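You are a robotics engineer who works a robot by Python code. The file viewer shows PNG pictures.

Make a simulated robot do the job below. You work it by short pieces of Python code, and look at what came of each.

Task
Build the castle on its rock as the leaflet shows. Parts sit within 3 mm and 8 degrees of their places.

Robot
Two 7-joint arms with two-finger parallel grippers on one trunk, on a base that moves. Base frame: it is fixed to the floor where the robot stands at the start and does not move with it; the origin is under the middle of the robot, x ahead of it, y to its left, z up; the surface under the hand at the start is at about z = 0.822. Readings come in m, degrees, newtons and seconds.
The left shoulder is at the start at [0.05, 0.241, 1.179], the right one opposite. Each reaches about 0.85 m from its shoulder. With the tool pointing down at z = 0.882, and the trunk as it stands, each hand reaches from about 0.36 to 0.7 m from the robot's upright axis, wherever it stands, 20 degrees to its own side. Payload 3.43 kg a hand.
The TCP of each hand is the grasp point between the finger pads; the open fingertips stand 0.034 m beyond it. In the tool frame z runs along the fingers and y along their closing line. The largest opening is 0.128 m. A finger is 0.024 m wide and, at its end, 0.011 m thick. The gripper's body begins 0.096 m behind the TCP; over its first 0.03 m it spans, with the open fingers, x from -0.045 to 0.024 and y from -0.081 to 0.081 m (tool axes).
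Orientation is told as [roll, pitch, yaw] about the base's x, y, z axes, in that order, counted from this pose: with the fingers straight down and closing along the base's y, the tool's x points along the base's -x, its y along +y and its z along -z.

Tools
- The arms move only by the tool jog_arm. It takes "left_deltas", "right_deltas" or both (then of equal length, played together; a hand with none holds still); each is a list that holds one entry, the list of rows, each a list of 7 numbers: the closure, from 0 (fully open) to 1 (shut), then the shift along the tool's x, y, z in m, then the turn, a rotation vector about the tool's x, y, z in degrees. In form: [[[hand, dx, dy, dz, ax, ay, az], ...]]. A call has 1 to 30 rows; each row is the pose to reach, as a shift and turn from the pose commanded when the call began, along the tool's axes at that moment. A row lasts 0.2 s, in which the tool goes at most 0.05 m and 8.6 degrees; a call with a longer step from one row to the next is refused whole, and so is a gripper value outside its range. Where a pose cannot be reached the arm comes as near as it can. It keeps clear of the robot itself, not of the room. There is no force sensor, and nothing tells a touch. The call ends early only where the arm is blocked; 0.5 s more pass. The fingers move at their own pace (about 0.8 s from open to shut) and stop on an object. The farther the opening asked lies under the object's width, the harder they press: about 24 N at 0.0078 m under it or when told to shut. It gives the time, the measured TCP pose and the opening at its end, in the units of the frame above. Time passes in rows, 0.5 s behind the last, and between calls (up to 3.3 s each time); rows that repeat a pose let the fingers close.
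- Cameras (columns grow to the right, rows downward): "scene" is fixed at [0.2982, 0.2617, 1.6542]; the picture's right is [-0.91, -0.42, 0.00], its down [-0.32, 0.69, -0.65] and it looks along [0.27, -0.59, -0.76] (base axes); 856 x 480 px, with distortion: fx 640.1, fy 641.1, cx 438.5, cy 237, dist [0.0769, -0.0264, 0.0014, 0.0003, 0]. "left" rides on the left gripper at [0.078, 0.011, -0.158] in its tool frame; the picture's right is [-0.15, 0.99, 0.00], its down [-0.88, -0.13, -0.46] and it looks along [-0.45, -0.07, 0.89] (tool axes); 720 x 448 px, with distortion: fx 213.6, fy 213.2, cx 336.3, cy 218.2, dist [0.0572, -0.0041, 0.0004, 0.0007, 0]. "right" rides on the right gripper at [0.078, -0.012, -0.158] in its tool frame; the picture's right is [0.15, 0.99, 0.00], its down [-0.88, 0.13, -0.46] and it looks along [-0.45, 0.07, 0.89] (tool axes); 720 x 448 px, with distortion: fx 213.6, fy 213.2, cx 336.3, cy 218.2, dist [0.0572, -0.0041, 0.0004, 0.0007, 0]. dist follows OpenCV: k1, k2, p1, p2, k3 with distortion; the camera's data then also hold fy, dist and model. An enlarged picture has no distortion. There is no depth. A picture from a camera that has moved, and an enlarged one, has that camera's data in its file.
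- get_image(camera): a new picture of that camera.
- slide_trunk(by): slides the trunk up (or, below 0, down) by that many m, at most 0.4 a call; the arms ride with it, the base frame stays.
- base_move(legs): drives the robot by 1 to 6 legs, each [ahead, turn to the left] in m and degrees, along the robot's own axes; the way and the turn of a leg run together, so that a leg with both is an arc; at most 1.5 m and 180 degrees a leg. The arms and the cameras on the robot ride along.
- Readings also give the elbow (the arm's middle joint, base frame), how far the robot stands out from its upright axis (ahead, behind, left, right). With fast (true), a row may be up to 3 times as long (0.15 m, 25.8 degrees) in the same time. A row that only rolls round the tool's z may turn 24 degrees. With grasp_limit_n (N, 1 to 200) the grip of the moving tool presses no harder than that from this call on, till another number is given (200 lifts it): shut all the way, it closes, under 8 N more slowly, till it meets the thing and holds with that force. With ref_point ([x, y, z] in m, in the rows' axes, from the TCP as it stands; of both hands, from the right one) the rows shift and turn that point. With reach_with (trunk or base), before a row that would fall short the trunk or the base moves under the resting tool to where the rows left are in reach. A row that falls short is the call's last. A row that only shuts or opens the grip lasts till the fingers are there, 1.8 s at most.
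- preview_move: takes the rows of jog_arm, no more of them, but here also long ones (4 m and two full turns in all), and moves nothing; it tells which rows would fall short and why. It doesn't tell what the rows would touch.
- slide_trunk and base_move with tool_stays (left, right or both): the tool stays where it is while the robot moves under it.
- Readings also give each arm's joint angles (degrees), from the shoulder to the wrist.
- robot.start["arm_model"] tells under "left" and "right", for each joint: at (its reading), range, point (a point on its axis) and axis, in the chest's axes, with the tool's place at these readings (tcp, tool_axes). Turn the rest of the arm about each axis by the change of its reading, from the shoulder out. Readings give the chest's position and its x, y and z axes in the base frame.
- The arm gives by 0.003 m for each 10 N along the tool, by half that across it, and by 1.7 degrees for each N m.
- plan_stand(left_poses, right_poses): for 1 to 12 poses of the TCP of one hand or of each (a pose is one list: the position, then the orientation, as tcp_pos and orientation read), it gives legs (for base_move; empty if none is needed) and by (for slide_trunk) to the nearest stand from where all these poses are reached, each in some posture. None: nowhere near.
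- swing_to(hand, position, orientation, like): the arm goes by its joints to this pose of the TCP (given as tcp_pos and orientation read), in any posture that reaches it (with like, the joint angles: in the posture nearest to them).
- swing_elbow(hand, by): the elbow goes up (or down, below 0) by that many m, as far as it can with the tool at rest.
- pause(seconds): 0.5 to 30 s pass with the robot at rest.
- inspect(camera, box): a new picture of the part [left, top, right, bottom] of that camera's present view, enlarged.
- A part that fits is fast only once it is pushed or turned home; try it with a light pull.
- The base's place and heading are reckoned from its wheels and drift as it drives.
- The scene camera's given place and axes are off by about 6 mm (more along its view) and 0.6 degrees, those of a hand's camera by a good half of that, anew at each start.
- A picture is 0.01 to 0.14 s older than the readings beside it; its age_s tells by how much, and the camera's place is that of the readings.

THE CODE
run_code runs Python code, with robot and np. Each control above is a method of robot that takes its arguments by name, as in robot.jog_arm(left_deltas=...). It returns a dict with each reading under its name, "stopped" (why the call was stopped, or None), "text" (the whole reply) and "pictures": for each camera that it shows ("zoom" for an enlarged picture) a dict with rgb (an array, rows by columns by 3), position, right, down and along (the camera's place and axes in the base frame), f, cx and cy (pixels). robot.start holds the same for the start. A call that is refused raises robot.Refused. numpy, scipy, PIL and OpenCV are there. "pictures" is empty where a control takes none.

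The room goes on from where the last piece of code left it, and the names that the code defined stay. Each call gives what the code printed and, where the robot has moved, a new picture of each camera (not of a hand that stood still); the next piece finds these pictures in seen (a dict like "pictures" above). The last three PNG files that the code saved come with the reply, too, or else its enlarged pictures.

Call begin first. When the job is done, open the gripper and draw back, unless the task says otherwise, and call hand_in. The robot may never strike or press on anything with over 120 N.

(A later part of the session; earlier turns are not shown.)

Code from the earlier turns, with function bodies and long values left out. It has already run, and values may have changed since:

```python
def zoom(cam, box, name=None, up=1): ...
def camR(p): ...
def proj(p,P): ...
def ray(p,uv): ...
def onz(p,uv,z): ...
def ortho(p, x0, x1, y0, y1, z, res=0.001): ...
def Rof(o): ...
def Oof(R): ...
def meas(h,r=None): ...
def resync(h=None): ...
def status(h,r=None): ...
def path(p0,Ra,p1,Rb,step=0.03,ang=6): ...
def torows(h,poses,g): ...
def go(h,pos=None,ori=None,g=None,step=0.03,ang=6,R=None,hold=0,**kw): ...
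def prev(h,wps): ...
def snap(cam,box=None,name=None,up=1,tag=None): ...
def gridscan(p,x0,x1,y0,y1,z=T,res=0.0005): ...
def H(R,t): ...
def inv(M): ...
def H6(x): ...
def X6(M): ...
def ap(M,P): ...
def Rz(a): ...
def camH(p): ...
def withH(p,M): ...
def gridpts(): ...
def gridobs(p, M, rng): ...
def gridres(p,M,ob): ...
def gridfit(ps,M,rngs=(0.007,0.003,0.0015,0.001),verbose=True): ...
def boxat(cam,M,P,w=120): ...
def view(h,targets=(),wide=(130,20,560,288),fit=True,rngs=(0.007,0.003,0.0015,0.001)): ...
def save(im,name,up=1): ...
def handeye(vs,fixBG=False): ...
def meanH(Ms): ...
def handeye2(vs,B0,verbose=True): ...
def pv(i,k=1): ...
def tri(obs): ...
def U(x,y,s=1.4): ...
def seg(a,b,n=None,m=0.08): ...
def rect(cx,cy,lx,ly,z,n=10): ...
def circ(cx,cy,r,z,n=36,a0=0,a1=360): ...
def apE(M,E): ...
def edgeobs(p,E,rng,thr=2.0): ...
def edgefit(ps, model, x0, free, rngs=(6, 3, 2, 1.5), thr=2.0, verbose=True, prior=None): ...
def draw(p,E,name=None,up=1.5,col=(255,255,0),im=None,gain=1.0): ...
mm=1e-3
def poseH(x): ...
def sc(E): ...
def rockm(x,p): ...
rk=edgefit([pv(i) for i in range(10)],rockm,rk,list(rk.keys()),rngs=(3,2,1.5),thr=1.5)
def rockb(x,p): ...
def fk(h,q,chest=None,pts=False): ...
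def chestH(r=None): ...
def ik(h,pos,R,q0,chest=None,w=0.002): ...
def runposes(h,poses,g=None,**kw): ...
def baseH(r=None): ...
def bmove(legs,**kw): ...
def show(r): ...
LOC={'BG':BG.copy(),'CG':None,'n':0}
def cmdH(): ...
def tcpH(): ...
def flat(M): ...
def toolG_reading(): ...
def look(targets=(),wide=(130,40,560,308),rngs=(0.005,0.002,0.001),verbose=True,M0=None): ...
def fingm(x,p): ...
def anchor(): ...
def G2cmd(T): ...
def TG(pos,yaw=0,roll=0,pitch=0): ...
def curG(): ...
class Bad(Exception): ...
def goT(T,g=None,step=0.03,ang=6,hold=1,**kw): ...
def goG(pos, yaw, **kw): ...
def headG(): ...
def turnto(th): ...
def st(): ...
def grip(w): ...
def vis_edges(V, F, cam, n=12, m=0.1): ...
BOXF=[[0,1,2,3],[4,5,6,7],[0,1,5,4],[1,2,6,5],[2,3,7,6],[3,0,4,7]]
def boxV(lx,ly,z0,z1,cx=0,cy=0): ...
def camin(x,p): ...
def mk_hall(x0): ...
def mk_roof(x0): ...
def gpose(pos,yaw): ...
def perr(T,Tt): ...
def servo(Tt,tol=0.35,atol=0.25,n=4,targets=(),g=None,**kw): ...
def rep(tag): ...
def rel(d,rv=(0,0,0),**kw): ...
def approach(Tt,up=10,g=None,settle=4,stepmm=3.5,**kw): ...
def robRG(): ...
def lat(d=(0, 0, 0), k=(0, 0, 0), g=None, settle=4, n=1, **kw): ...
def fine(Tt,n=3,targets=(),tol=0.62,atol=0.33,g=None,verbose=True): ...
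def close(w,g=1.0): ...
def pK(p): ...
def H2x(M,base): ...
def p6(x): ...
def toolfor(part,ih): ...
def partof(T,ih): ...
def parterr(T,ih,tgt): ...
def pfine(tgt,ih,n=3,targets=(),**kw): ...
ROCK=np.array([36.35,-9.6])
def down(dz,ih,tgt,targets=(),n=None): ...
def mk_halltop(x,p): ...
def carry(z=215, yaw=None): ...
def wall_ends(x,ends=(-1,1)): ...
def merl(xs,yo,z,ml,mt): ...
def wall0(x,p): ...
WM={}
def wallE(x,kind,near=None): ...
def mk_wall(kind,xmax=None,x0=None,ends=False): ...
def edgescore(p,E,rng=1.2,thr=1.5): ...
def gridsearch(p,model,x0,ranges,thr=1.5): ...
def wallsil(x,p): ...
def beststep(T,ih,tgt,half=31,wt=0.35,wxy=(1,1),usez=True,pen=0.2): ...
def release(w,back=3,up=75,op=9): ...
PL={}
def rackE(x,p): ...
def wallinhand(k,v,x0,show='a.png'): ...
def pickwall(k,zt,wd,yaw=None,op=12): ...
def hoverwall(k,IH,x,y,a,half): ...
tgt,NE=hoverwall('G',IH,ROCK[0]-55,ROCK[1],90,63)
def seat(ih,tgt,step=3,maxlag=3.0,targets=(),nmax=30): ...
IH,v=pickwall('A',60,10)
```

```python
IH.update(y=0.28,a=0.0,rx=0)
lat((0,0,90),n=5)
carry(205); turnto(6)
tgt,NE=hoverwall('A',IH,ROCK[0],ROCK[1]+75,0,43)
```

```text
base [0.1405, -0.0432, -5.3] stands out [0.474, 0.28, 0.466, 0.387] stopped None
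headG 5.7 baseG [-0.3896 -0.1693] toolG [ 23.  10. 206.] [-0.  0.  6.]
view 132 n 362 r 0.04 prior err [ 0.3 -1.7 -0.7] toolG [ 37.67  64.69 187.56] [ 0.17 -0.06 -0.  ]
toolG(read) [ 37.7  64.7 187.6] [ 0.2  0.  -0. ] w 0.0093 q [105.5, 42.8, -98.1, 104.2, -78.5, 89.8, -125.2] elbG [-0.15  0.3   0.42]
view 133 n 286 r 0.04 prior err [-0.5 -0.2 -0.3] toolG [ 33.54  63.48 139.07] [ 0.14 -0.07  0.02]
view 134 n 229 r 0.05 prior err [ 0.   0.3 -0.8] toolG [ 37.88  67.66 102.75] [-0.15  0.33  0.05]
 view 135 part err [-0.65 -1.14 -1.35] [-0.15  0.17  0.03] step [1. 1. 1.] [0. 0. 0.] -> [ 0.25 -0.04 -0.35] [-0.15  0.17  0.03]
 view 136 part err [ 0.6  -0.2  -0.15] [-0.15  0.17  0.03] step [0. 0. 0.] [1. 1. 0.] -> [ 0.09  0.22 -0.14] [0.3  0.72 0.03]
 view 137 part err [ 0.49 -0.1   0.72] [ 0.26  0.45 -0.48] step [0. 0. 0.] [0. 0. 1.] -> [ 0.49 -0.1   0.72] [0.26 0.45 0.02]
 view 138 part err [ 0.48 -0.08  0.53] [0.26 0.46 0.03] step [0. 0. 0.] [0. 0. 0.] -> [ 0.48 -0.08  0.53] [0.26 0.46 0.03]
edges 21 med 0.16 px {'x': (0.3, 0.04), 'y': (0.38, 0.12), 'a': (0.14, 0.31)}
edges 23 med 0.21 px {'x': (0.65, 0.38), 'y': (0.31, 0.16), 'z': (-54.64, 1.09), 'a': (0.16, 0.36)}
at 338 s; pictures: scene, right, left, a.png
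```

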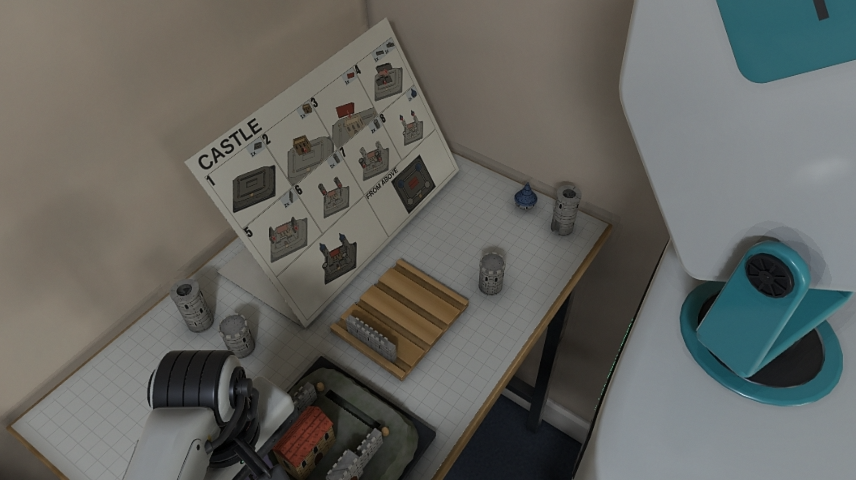

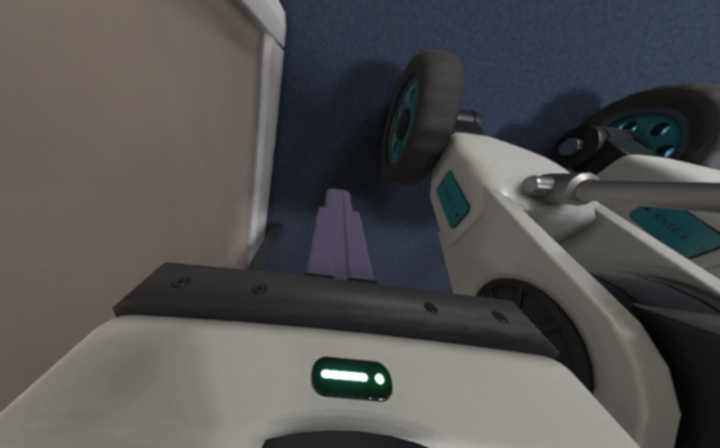

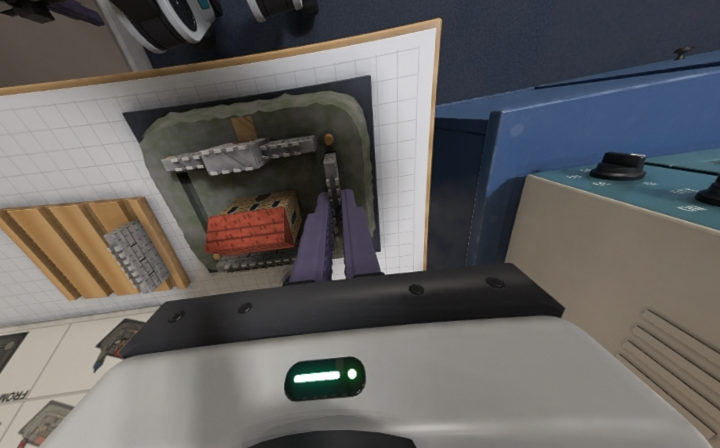

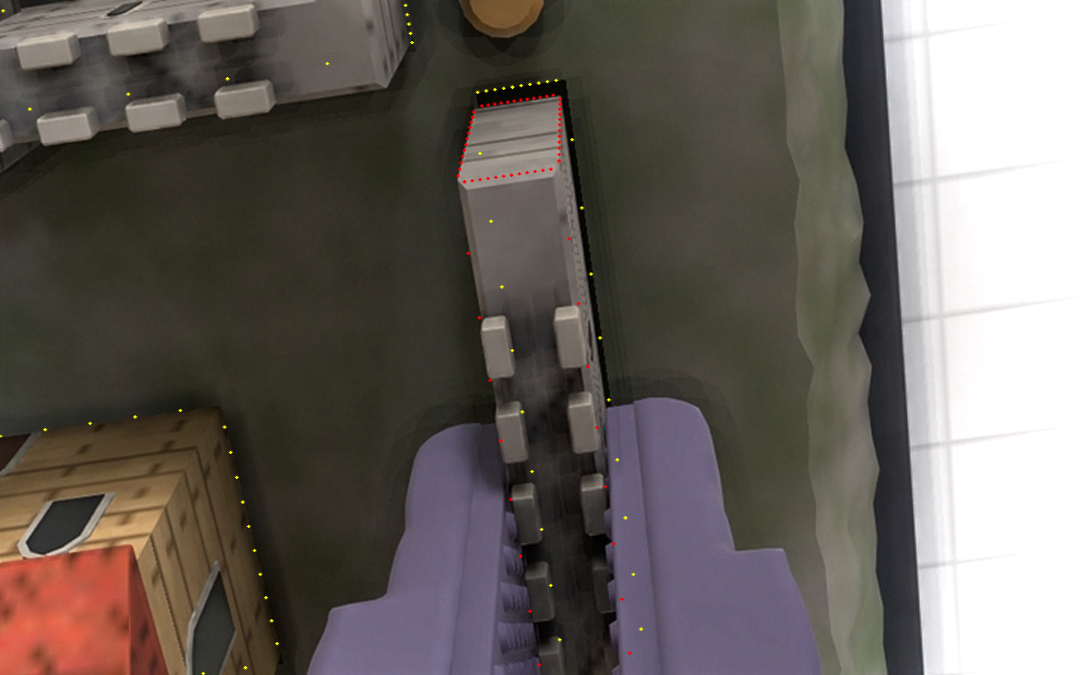

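```python
v,lag,e=seat(IH,tgt,targets=NE)
wallinhand('A',v,IH,'a.png')
```

```text
view 139 moved 3.10 of 3 part err [ 0.54 -0.11  7.43] [0.27 0.47 0.02] w 0.0093
 view 140 moved 2.70 of 3 part err [ 0.57 -0.1   4.73] [0.28 0.48 0.02] w 0.0093
 view 141 moved 3.42 of 3 part err [ 0.21 -0.63  1.31] [ 0.32  0.48 -0.04] w 0.0093
 view 142 moved 1.14 of 3 part err [ 0.41 -0.64  0.17] [ 0.3   0.22 -0.02] w 0.0093
 view 143 moved 0.16 of 2 part err [ 0.65 -0.67  0.01] [ 0.34  0.05 -0.03] w 0.0093
lag 3.7 z err 0.01
edges 21 med 0.24 px {'x': (0.29, 0.03), 'y': (0.33, 0.14), 'a': (-0.13, 0.34)}
edges 23 med 0.25 px {'x': (-0.07, 0.37), 'y': (0.48, 0.21), 'z': (-52.66, 1.07), 'a': (0.04, 0.39)}
at 344 s; pictures: scene, left, a.png
```

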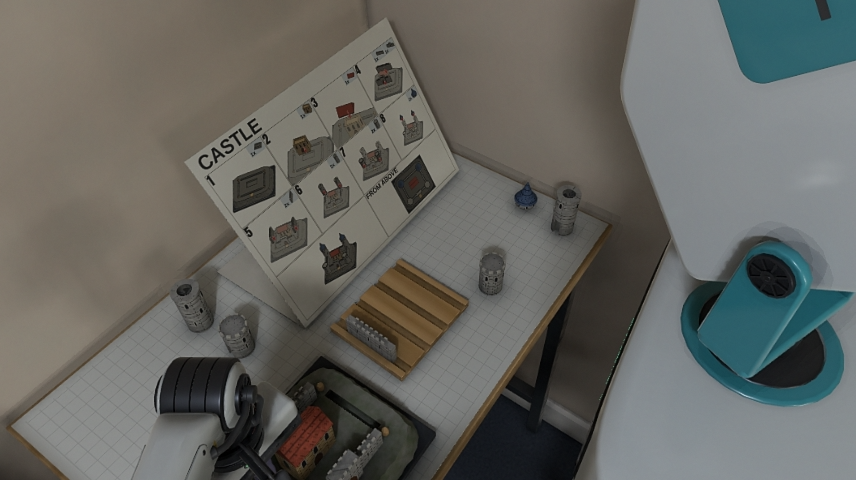

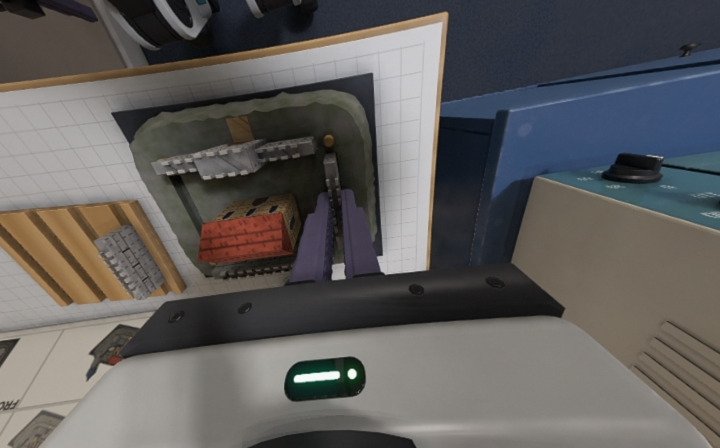

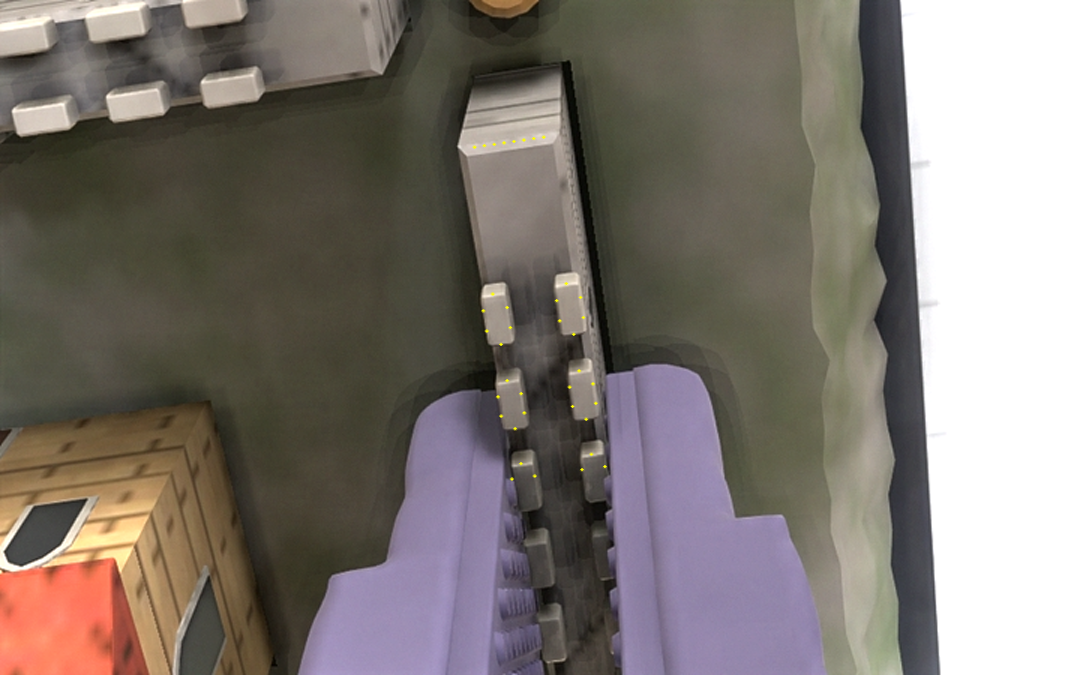

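```python
release(10,back=4,up=110)
v=look([([0.03,0.065,0.072],150)])
PL['A']=edgefit([pv(v['id'])],mk_wall('A',15,WM['A']),dict(WM['A'],x=36.9,y=64.8,z=32,a=0),['x','y','z','a'],rngs=(3,2,1.5),thr=1.5)
carry(200); turnto(-8)
IH,v=pickwall('B',60,10)
IH.update(y=0.3,a=0.0,rx=0); print(p6(IH))
lat((0,0,85),n=5)
tgt,NE=hoverwall('B',IH,ROCK[0],ROCK[1]-75,0,43)
```

```text
view 145 n 461 r 0.10 prior err [-0.7 -0.  -0.3] toolG [ 39.21  63.79 195.73] [0.25 0.56 0.02]
edges 52 med 0.13 px {'x': (36.56, 0.18), 'y': (65.4, 0.05), 'z': (31.84, 0.76), 'a': (-0.13, 0.16)}
base [0.1444, -0.0431, -19.0] stands out [0.473, 0.28, 0.46, 0.387] stopped None
headG -8.2 baseG [-0.386  -0.1686] toolG [  51. -103.  200.] [ 0.  0. -8.]
view 146 n 756 r 0.05 prior err [0.2 1.1 0.1] toolG [  89.21 -189.15  143.61] [-0.05  0.24 -2.63]
edges 23 med 0.18 px {'x': (90.13, 0.06), 'y': (-188.06, 0.06)}
view 147 n 489 r 0.04 prior err [-0.6  0.   1.4] toolG [  91.12 -186.41  101.13] [-0.13  0.15 -2.16]
 fine 148 errG [-1.53 -1.16  0.06] [ 0.12 -0.22 -0.17]
 fine 149 errG [0.17 0.09 0.06] [ 0.12 -0.21 -0.14]
width 0.0094
view 150 n 345 r 0.05 prior err [-0.   0.3 -1.1] toolG [  90.01 -188.57   60.39] [ 0.13 -0.22 -2.63]
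in hand [ -0.27   0.4  -54.55  -0.13   0.22   0.13]
edges 23 med 0.37 px {'x': (-0.22, 0.08), 'y': (0.13, 0.18), 'a': (-0.04, 0.45)}
edges 23 med 0.20 px {'x': (-0.67, 0.25), 'y': (0.23, 0.14), 'z': (-53.25, 0.75), 'a': (0.03, 0.32)}
view 151 n 593 r 0.05 prior err [-0.9 -0.4 -0.6] toolG [  91.43 -187.21  112.43] [ 0.12 -0.21 -2.63]
edges 20 med 0.16 px {'x': (-0.2, 0.03), 'y': (0.12, 0.14), 'a': (-0.13, 0.37)}
edges 21 med 0.15 px {'x': (-0.28, 0.28), 'y': (0.18, 0.14), 'z': (-54.31, 0.85), 'a': (0.06, 0.31)}
[ -0.2    0.3  -54.55   0.     0.22   0.  ]
view 152 n 722 r 0.04 prior err [ 0.8 -0.6  0.3] toolG [ 34.29 -88.32 187.76] [ 0.12  0.12 -0.14]
toolG(read) [ 33.7 -87.8 187.6] [ 0.1  0.2 -0.2] w 0.0094 q [106.2, 37.6, -97.5, 110.9, -77.0, 88.0, -100.0] elbG [-0.03  0.2   0.43]
view 153 n 549 r 0.04 prior err [-1.1 -0.   0.1] toolG [ 35.61 -82.28 140.38] [-0.26 -0.13 -0.16]
view 154 n 385 r 0.04 prior err [-1.2 -0.7 -0.7] toolG [ 37.06 -85.29 102.45] [-0.08 -0.38  0.18]
 view 155 part err [ 1.12 -0.43  0.82] [-0.07 -0.17  0.17] step [-1.  0.  0.] [0. 0. 0.] -> [ 0.13 -0.29  0.82] [-0.07 -0.17  0.17]
 view 156 part err [0.41 0.51 0.57] [0.32 0.1  0.17] step [0. 0. 0.] [-1.  1.  0.] -> [-0.13  0.1   0.56] [-0.1   0.66  0.17]
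 view 157 part err [0.32 0.47 0.42] [0.03 0.51 0.18] step [0. 0. 0.] [-1.  0.  0.] -> [ 0.25 -0.    0.41] [-0.46  0.58  0.18]
 view 158 part err [0.29 0.23 0.27] [-0.66  0.63  0.17] step [0. 0. 0.] [0. 0. 0.] -> [0.29 0.23 0.27] [-0.66  0.63  0.17]
edges 22 med 0.21 px {'x': (-0.17, 0.04), 'y': (0.32, 0.14), 'a': (0.18, 0.34)}
edges 23 med 0.22 px {'x': (-0.04, 0.4), 'y': (0.25, 0.18), 'z': (-54.94, 1.14), 'a': (0.08, 0.38)}
at 380 s; pictures: scene, right, left, a.png
```

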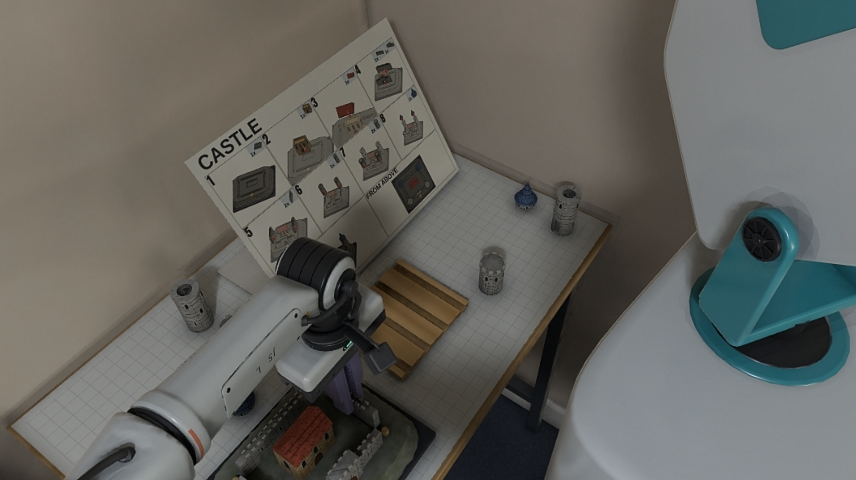

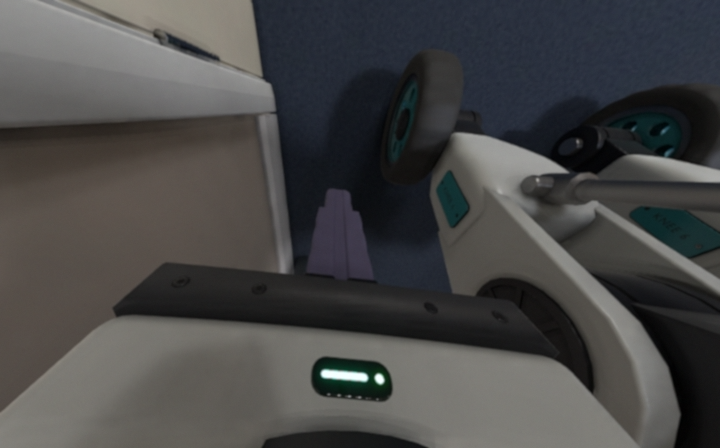

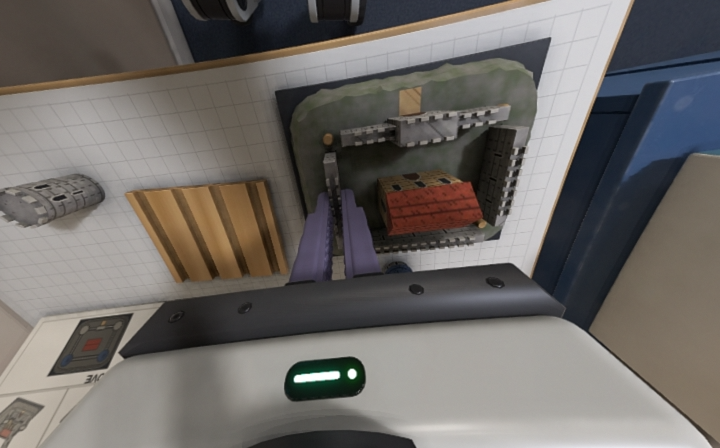

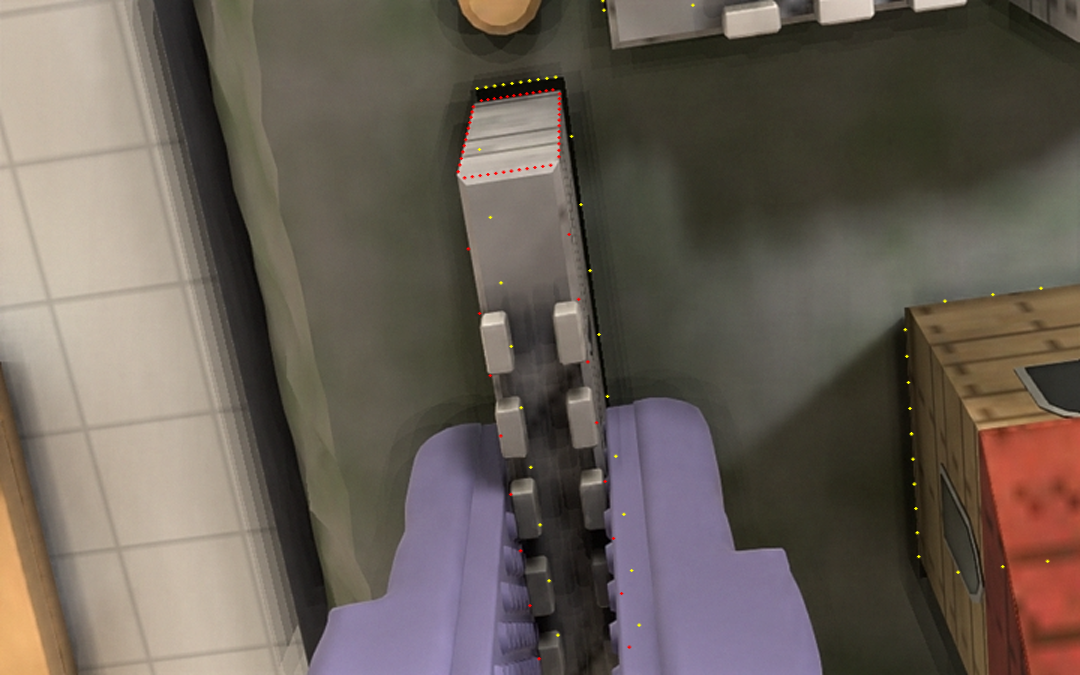

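```python
v,lag,e=seat(IH,tgt,targets=NE)
wallinhand('B',v,IH,'a.png')
```

```text
view 159 moved 2.98 of 3 part err [ 0.11 -0.56  7.29] [-0.66  0.65  0.17] w 0.0094
 view 160 moved 2.16 of 3 part err [ 0.15 -0.46  5.14] [-0.65  0.65  0.15] w 0.0094
 view 161 moved 2.68 of 3 part err [ 0.13 -0.47  2.46] [-0.66  0.65  0.16] w 0.0094
 view 162 moved 2.32 of 3 part err [ 0.32 -0.46  0.14] [-0.63  0.44  0.16] w 0.0094
 view 163 moved 0.25 of 2 part err [ 0.56 -0.5  -0.12] [-0.61  0.17  0.14] w 0.0094
lag 3.6 z err -0.12
edges 20 med 0.34 px {'x': (-0.2, 0.04), 'y': (0.29, 0.16), 'a': (0.03, 0.39)}
edges 20 med 0.21 px {'x': (-0.5, 0.41), 'y': (0.38, 0.16), 'z': (-53.72, 1.16), 'a': (0.11, 0.34)}
at 386 s; pictures: scene, left, a.png
```

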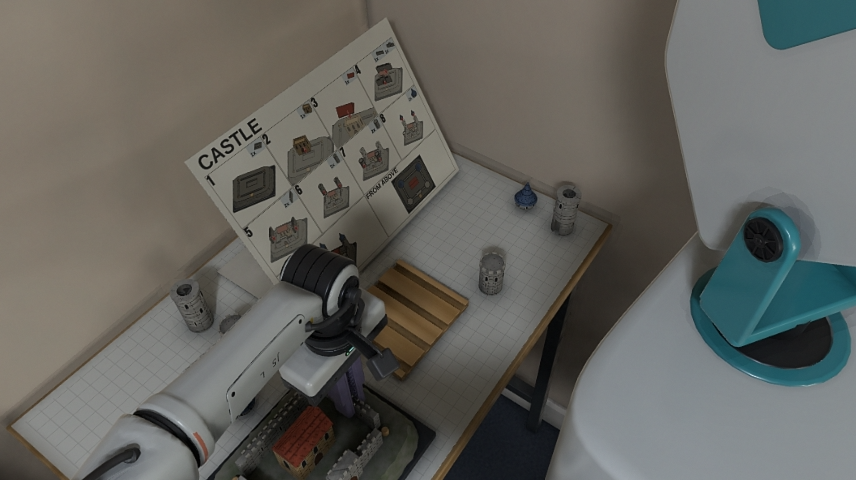

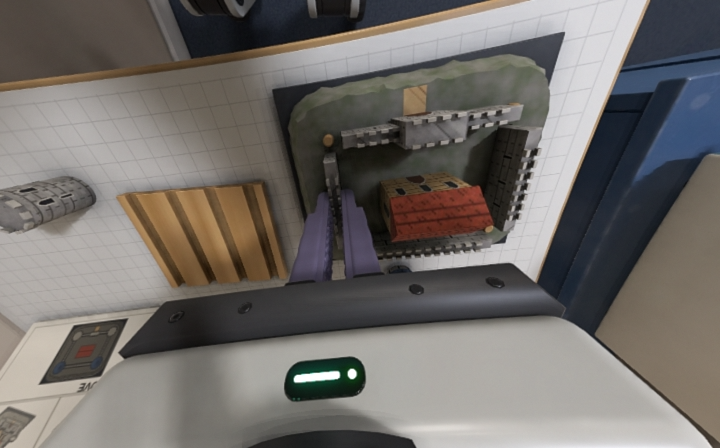

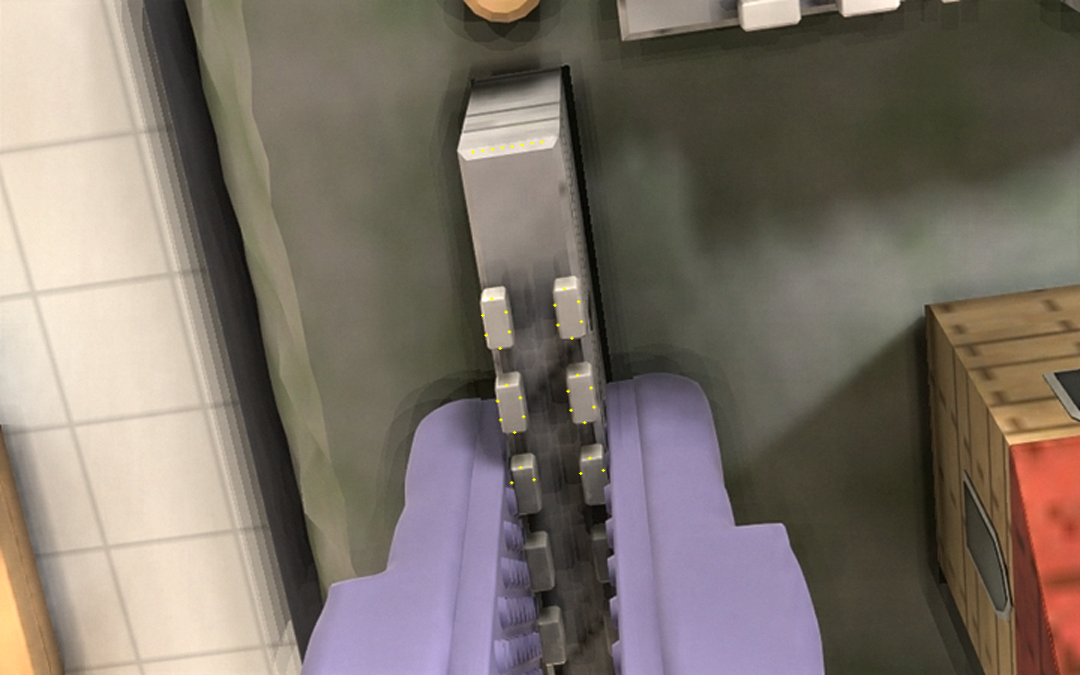

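```python
release(10,back=4,up=110)
v=look([([0.03,-0.085,0.072],150)])
PL['B']=edgefit([pv(v['id'])],mk_wall('B',15,WM['B']),dict(WM['B'],x=36.8,y=-85,z=32,a=0),['x','y','z','a'],rngs=(3,2,1.5),thr=1.5)
carry(210); turnto(-55)
T2=[-0.03,-0.56,0.04]; S2=[0.005,-0.384,0.03]; SP2=[0.052,-0.58,0.02]
goG([-30,-440,140],-88,g=grip(128),hold=5); st()
va=look([(T2,120),(SP2,100)],rngs=(0.008,0.004,0.002,0.001))
save(va['ps'][1]['rgb'],'a.png',1.5)
goG([90,-480,120],0,hold=5); st()
vb=look([(T2,140),(S2,140),(SP2,100)])
save(vb['ps'][1]['rgb'],'b.png',1.5); save(vb['ps'][2]['rgb'],'c.png',1.5)
```

```text
view 165 n 794 r 0.05 prior err [-1.5 -0.1  0.1] toolG [ 37.26 -82.39 197.14] [-0.67  0.4   0.18]
edges 59 med 0.18 px {'x': (36.16, 0.23), 'y': (-83.97, 0.06), 'z': (33.13, 0.91), 'a': (0.11, 0.15)}
base [0.1392, -0.0419, -66.6] stands out [0.477, 0.28, 0.459, 0.387] stopped None
headG -55.7 baseG [-0.3915 -0.1677] toolG [ -41. -451.  211.] [ -0.  -0. -56.]
toolG(read) [ -30.9 -440.8  140.4] [ -0.1   0.  -87.9] w 0.1283 q [98.4, 37.4, -97.5, 107.9, -84.3, 85.7, -142.6] elbG [ 0.12 -0.19  0.4 ]
view 166 n 618 r 0.12 prior err [ 1.4  2.6 -0.2] toolG [ -29.53 -438.19  140.2 ] [ -0.14   0.07 -87.73]
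toolG(read) [  89.6 -478.3  119.7] [ 0.2 -0.2 -0.2] w 0.1283 q [97.0, 37.3, -101.8, 83.9, -83.7, 83.3, -79.2] elbG [ 0.13 -0.18  0.39]
view 167 n 558 r 0.14 prior err [ 0.5 -0.5  0.5] toolG [  90.11 -478.81  120.22] [ 0.08 -0.21 -0.15]
at 403 s; pictures: scene, right, left, a.png, b.png, c.png
```

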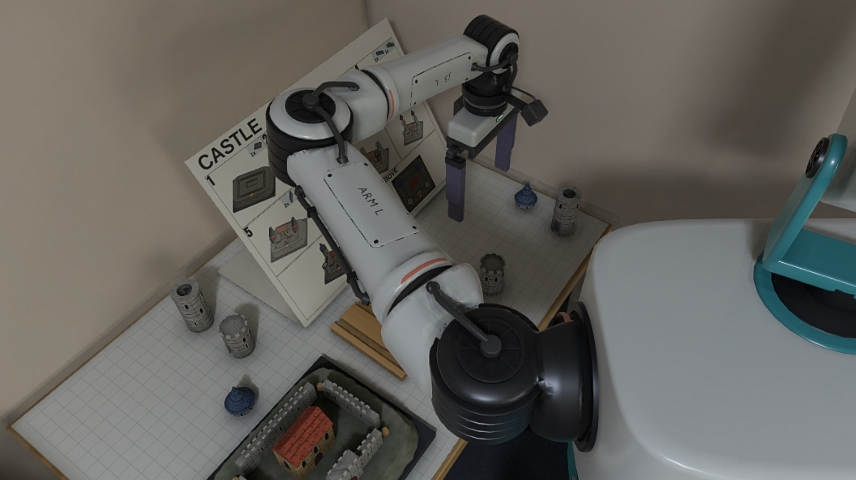

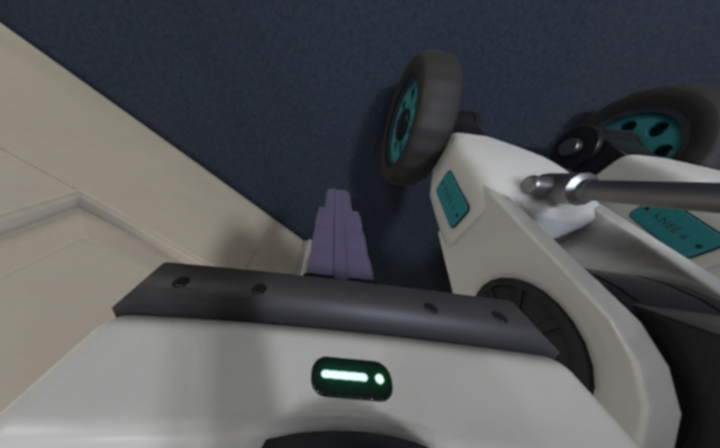

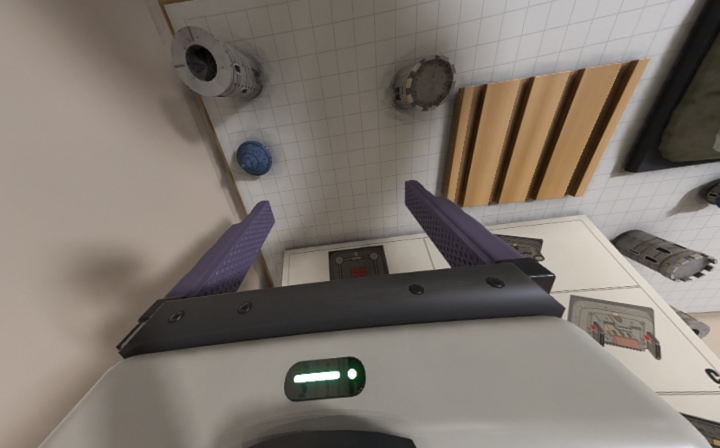

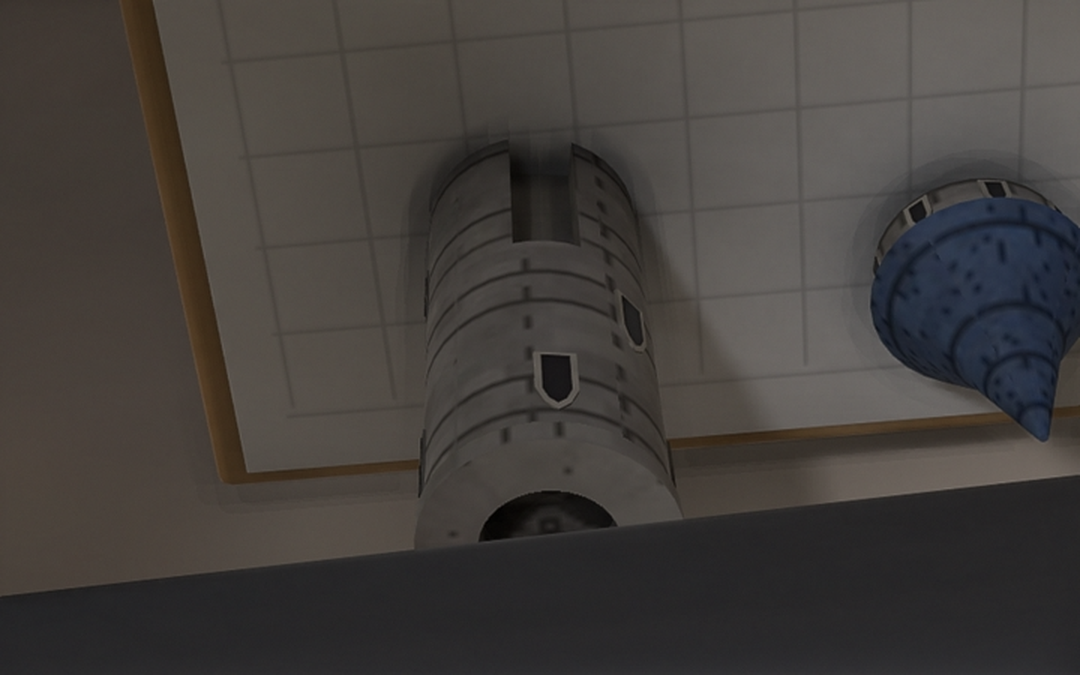

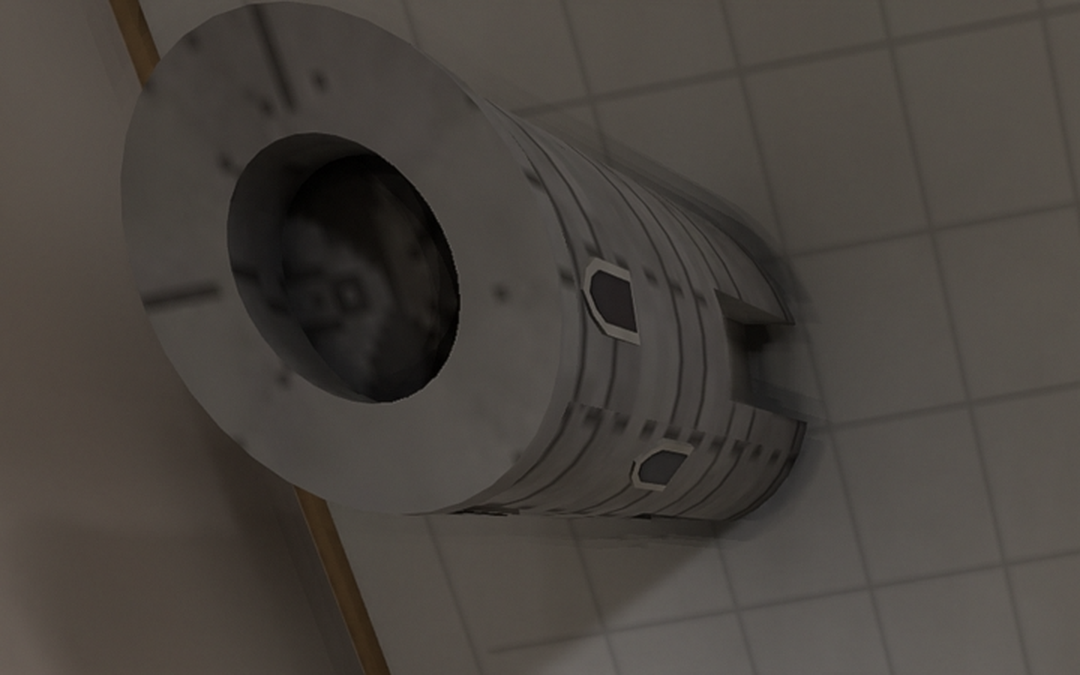

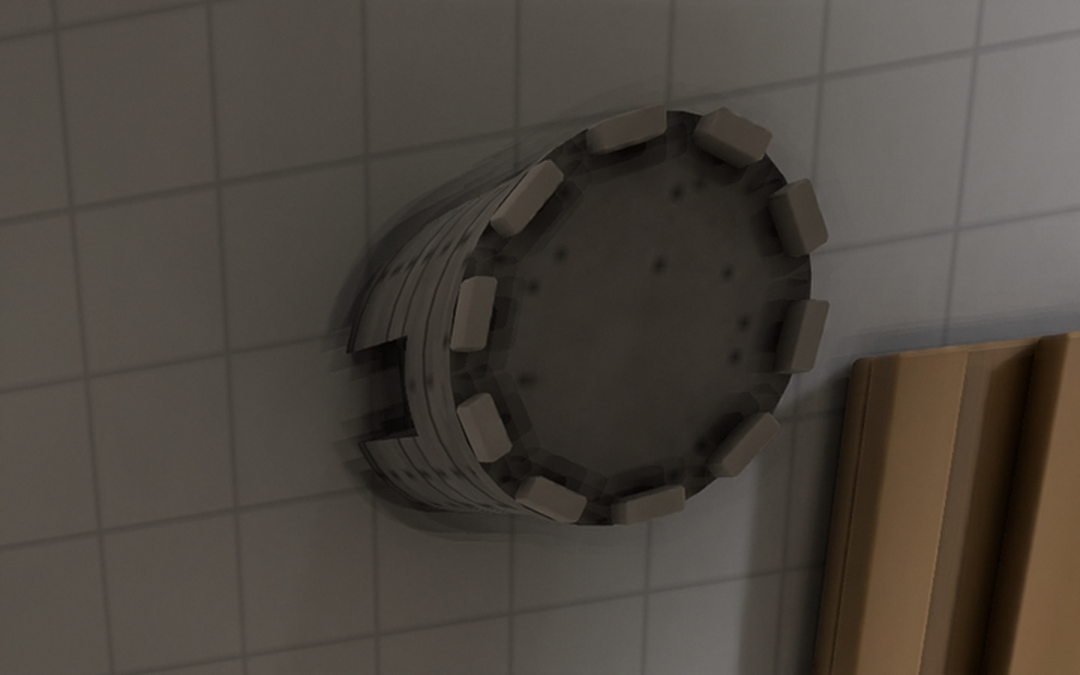

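```python
goG([60,-490,170],90,g=1.0); goG([45,-500,160],180,hold=5); st()
vc=look([(T2,120),(S2,120),(SP2,100)])
save(vc['ps'][1]['rgb'],'a.png',1.5)
goG([20,-450,170],90); goG([-45,-430,150],0,hold=5); st()
vd=look([(S2,120),(T2,120)])
save(vd['ps'][1]['rgb'],'b.png',1.5); save(vd['ps'][2]['rgb'],'c.png',1.5)
```

```text
toolG(read) [  45.6 -500.9  158.3] [  0.1  -0.1 179.8] w 0.0 q [107.0, 30.3, -109.6, 83.8, -74.0, 81.0, 105.0] elbG [ 0.1  -0.21  0.44]
view 168 n 911 r 0.17 prior err [ 1.9 -0.5  0.2] toolG [  47.55 -501.43  158.48] [ -0.01  -0.23 179.94]
toolG(read) [ -46.2 -428.6  151.1] [0.3 0.3 0.5] w 0.0 q [102.2, 36.8, -99.2, 110.7, -81.1, 84.9, -51.6] elbG [ 0.13 -0.18  0.41]
view 169 n 681 r 0.14 prior err [-0.2 -1.1  0.6] toolG [ -46.4  -429.67  151.74] [0.28 0.28 0.39]
at 419 s; pictures: scene, left, a.png, b.png, c.png
```

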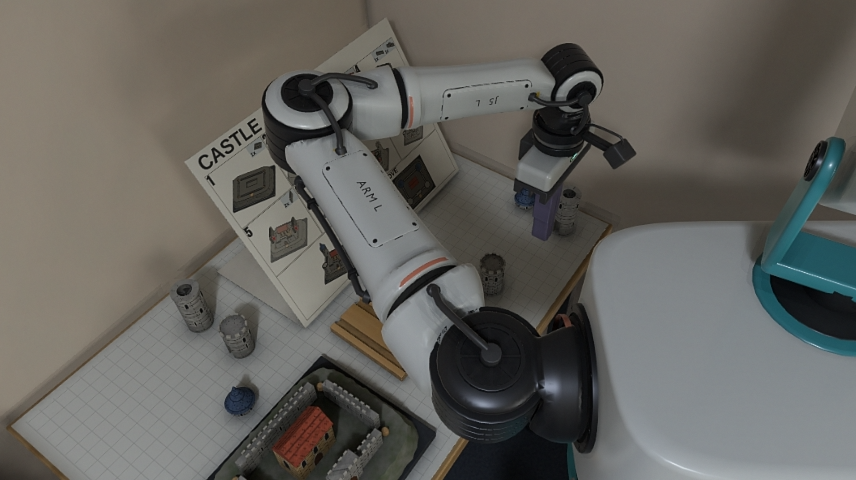

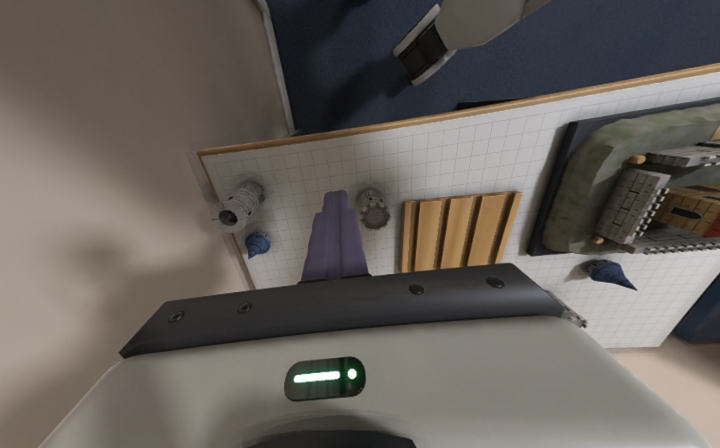

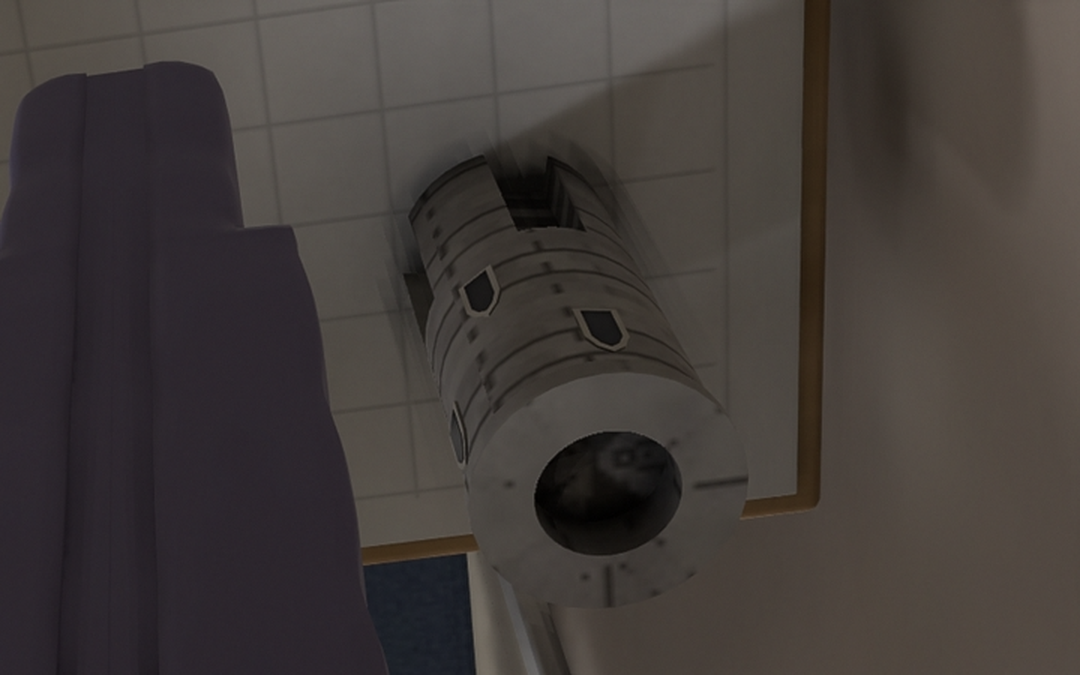

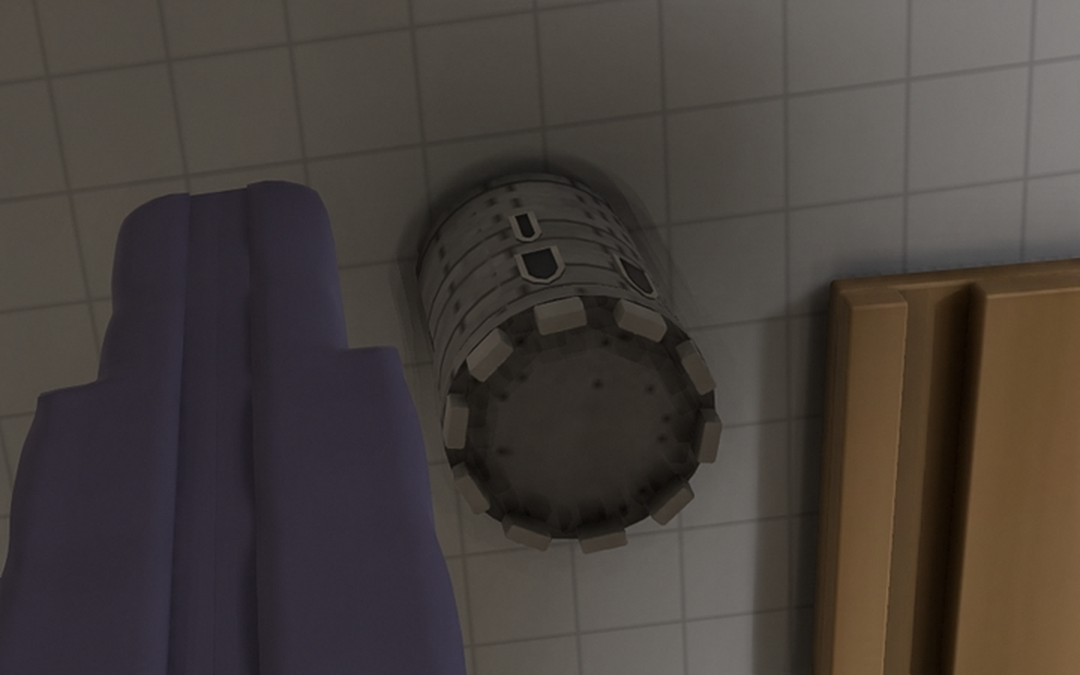

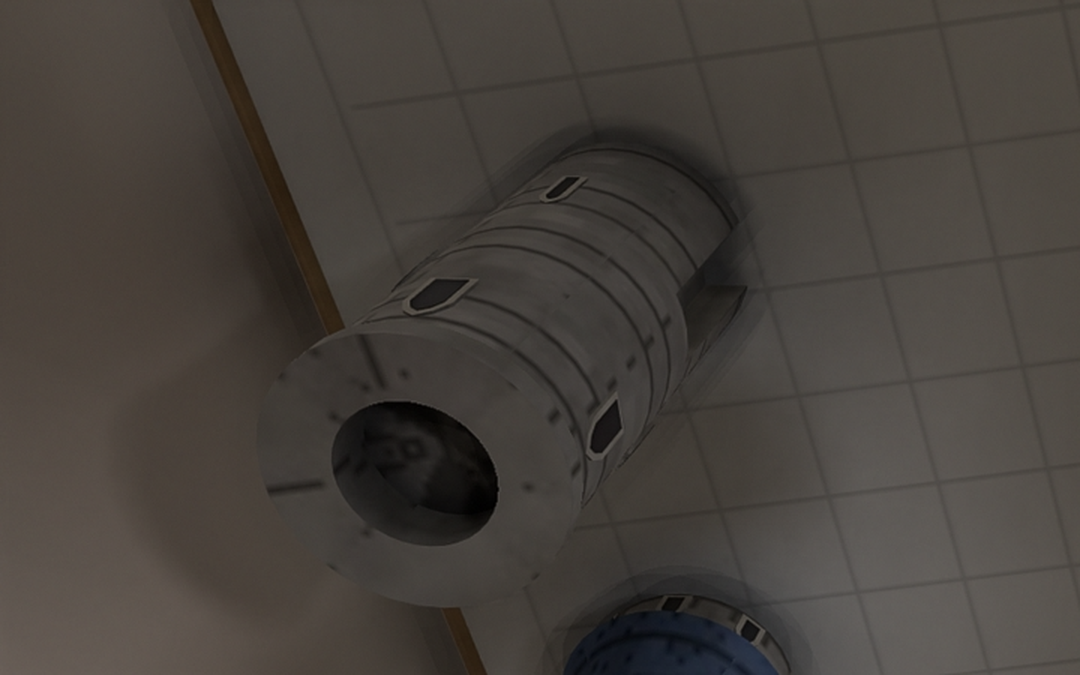

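```python
def mk_tower(x0,tall=True,slots=True,sil=True,bottom=True,merl_=True,topmask=None):
    def f(x,p):
        R,Hh=x['R'],x['H']; c0=camin(x0,p); c=camin(x,p); E=[]
        az0=np.degrees(np.arctan2(c0[1],c0[0])); d0=np.hypot(c0[0],c0[1])
        if tall:
            E+=[circ(0,0,R,Hh,40),circ(0,0,x['r'],Hh,32)]
        elif merl_:
            for i in range(10):
                a=x['m0']+36*i; Mm=H(Rz(a),np.zeros(3)); r1=x['mo']; r0=r1-x['mt']; l=x['ml']/2; z=Hh+x['mh']
                E.append(apE(Mm,np.vstack([seg((r0,-l,z),(r0,l,z),3,0.25),seg((r1,-l,z),(r1,l,z),3,0.25),seg((r0,l,z),(r1,l,z),1,0.5),seg((r0,-l,z),(r1,-l,z),1,0.5)])))
        if d0>x0['R']*1.3:
            half0=np.degrees(np.arccos(x0['R']/d0))
            if sil:
                az=np.arctan2(c[1],c[0]); hf=np.arccos(R/np.hypot(c[0],c[1]))
                for s in(1,-1):
                    a=az+s*hf; E.append(seg((R*np.cos(a),R*np.sin(a),36),(R*np.cos(a),R*np.sin(a),Hh-3),8))
            if slots:
                for sa in(0,90):
                    da=(sa-az0+180)%360-180
                    Mm=H(Rz(sa),np.zeros(3)); w=x['sw']/2; xr=np.sqrt(R*R-w*w); aa=np.degrees(np.arcsin(w/R))
                    for s in(1,-1):
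                        if abs(da+s*17)<half0-8: E.append(apE(Mm,seg((xr,s*w,2),(xr,s*w,x['sh']),10)))
                    if abs(da)<half0-20: E.append(circ(0,0,R,x['sh'],6,sa-aa*0.8,sa+aa*0.8))
        return apE(poseH(x),sc(np.vstack(E)))
    return f
A,Bv,C,Dv=pv(166,1),pv(167,1),pv(168,1),pv(169,2)
print('hole centre',tri([(Bv,U(343,267,1.5)),(C,U(608,493,1.5)),(Dv,U(415,473,1.5))]))
print('slot1 bottom',onz(A,[U(509,141,1.5),U(571,144,1.5)],0),'slot1 top',tri([(A,U(513,243,1.5)),(Bv,U(715,289,1.5))]),tri([(A,U(580,247,1.5)),(Bv,U(732,402,1.5))]))
print('slot2 bottom',onz(C,[U(485,156,1.5),U(548,157,1.5)],0))
print('rim',onz(C,[U(467,490,1.5),U(748,480,1.5),U(535,495,1.5),U(682,490,1.5)],0.09))
```

```text
hole centre (array([-0.0299, -0.56  ,  0.0836]), np.float64(0.00031202621830309714))
slot1 bottom [[-0.0322 -0.5417  0.    ]
 [-0.0211 -0.5435  0.    ]] slot1 top (array([-0.0321, -0.5406,  0.0339]), np.float64(6.678787433930705e-05)) (array([-0.0209, -0.5423,  0.0342]), np.float64(0.00030012492764230686))
slot2 bottom [[-0.0115 -0.5575  0.    ]
 [-0.0133 -0.5686  0.    ]]
rim [[-0.022  -0.5393  0.09  ]
 [-0.0261 -0.5781  0.09  ]
 [-0.0243 -0.5486  0.09  ]
 [-0.0264 -0.569   0.09  ]]
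at 419 s; pictures: none, as the robot has not moved
```

```python
t0=dict(x=-30,y=-560.2,z=0,rx=0,ry=0,a=-9.2,R=20,H=84,r=10.6,sw=11.2,sh=34)
TW={}
TW['T2']=edgefit([A,Bv,C,Dv],mk_tower(t0),t0,['x','y','a','R','H','r','sw','sh'],rngs=(8,5,3,2,1.5),thr=1.0)
draw(Bv,mk_tower(t0)(TW['T2'],Bv),'a.png',gain=2.2)
draw(C,mk_tower(t0)(TW['T2'],C),'b.png',gain=2.2)
Sa,Sb,Sc=pv(167,2),pv(168,2),pv(169,1)
print(tri([(Sa,U(474,314,1.5)),(Sc,U(456,421,1.5))]),tri([(Sa,U(805,336,1.5)),(Sc,U(711,435,1.5))]),tri([(Sa,U(805,336,1.5)),(Sc,U(675,505,1.5))]),tri([(Sa,U(805,217,1.5)),(Sc,U(711,435,1.5))]))
print(onz(Sa,[U(349,352,1.5),U(361,443,1.5)],0))
save(Sb['rgb'],'c.png',1.3)
```

```text
edges 334 med 0.32 px {'x': (-29.73, 0.01), 'y': (-559.91, 0.02), 'a': (-9.08, 0.1), 'R': (19.92, 0.01), 'H': (84.0, 0.04), 'r': (10.53, 0.01), 'sw': (12.1, 0.06), 'sh': (34.81, 0.15)}
(array([ 0.0025, -0.4028,  0.059 ]), np.float64(4.3459952432441215e-05)) (array([ 0.01  , -0.3663,  0.0588]), np.float64(5.0793604318360334e-05)) (array([ 0.0099, -0.3753,  0.0781]), np.float64(0.00016479921187815335)) (array([ 0.0003, -0.3719,  0.0744]), np.float64(0.0024907758121314803))
[[ 0.0025 -0.4029  0.    ]
 [ 0.0141 -0.4015  0.    ]]
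at 419 s; pictures: a.png, b.png, c.png
```

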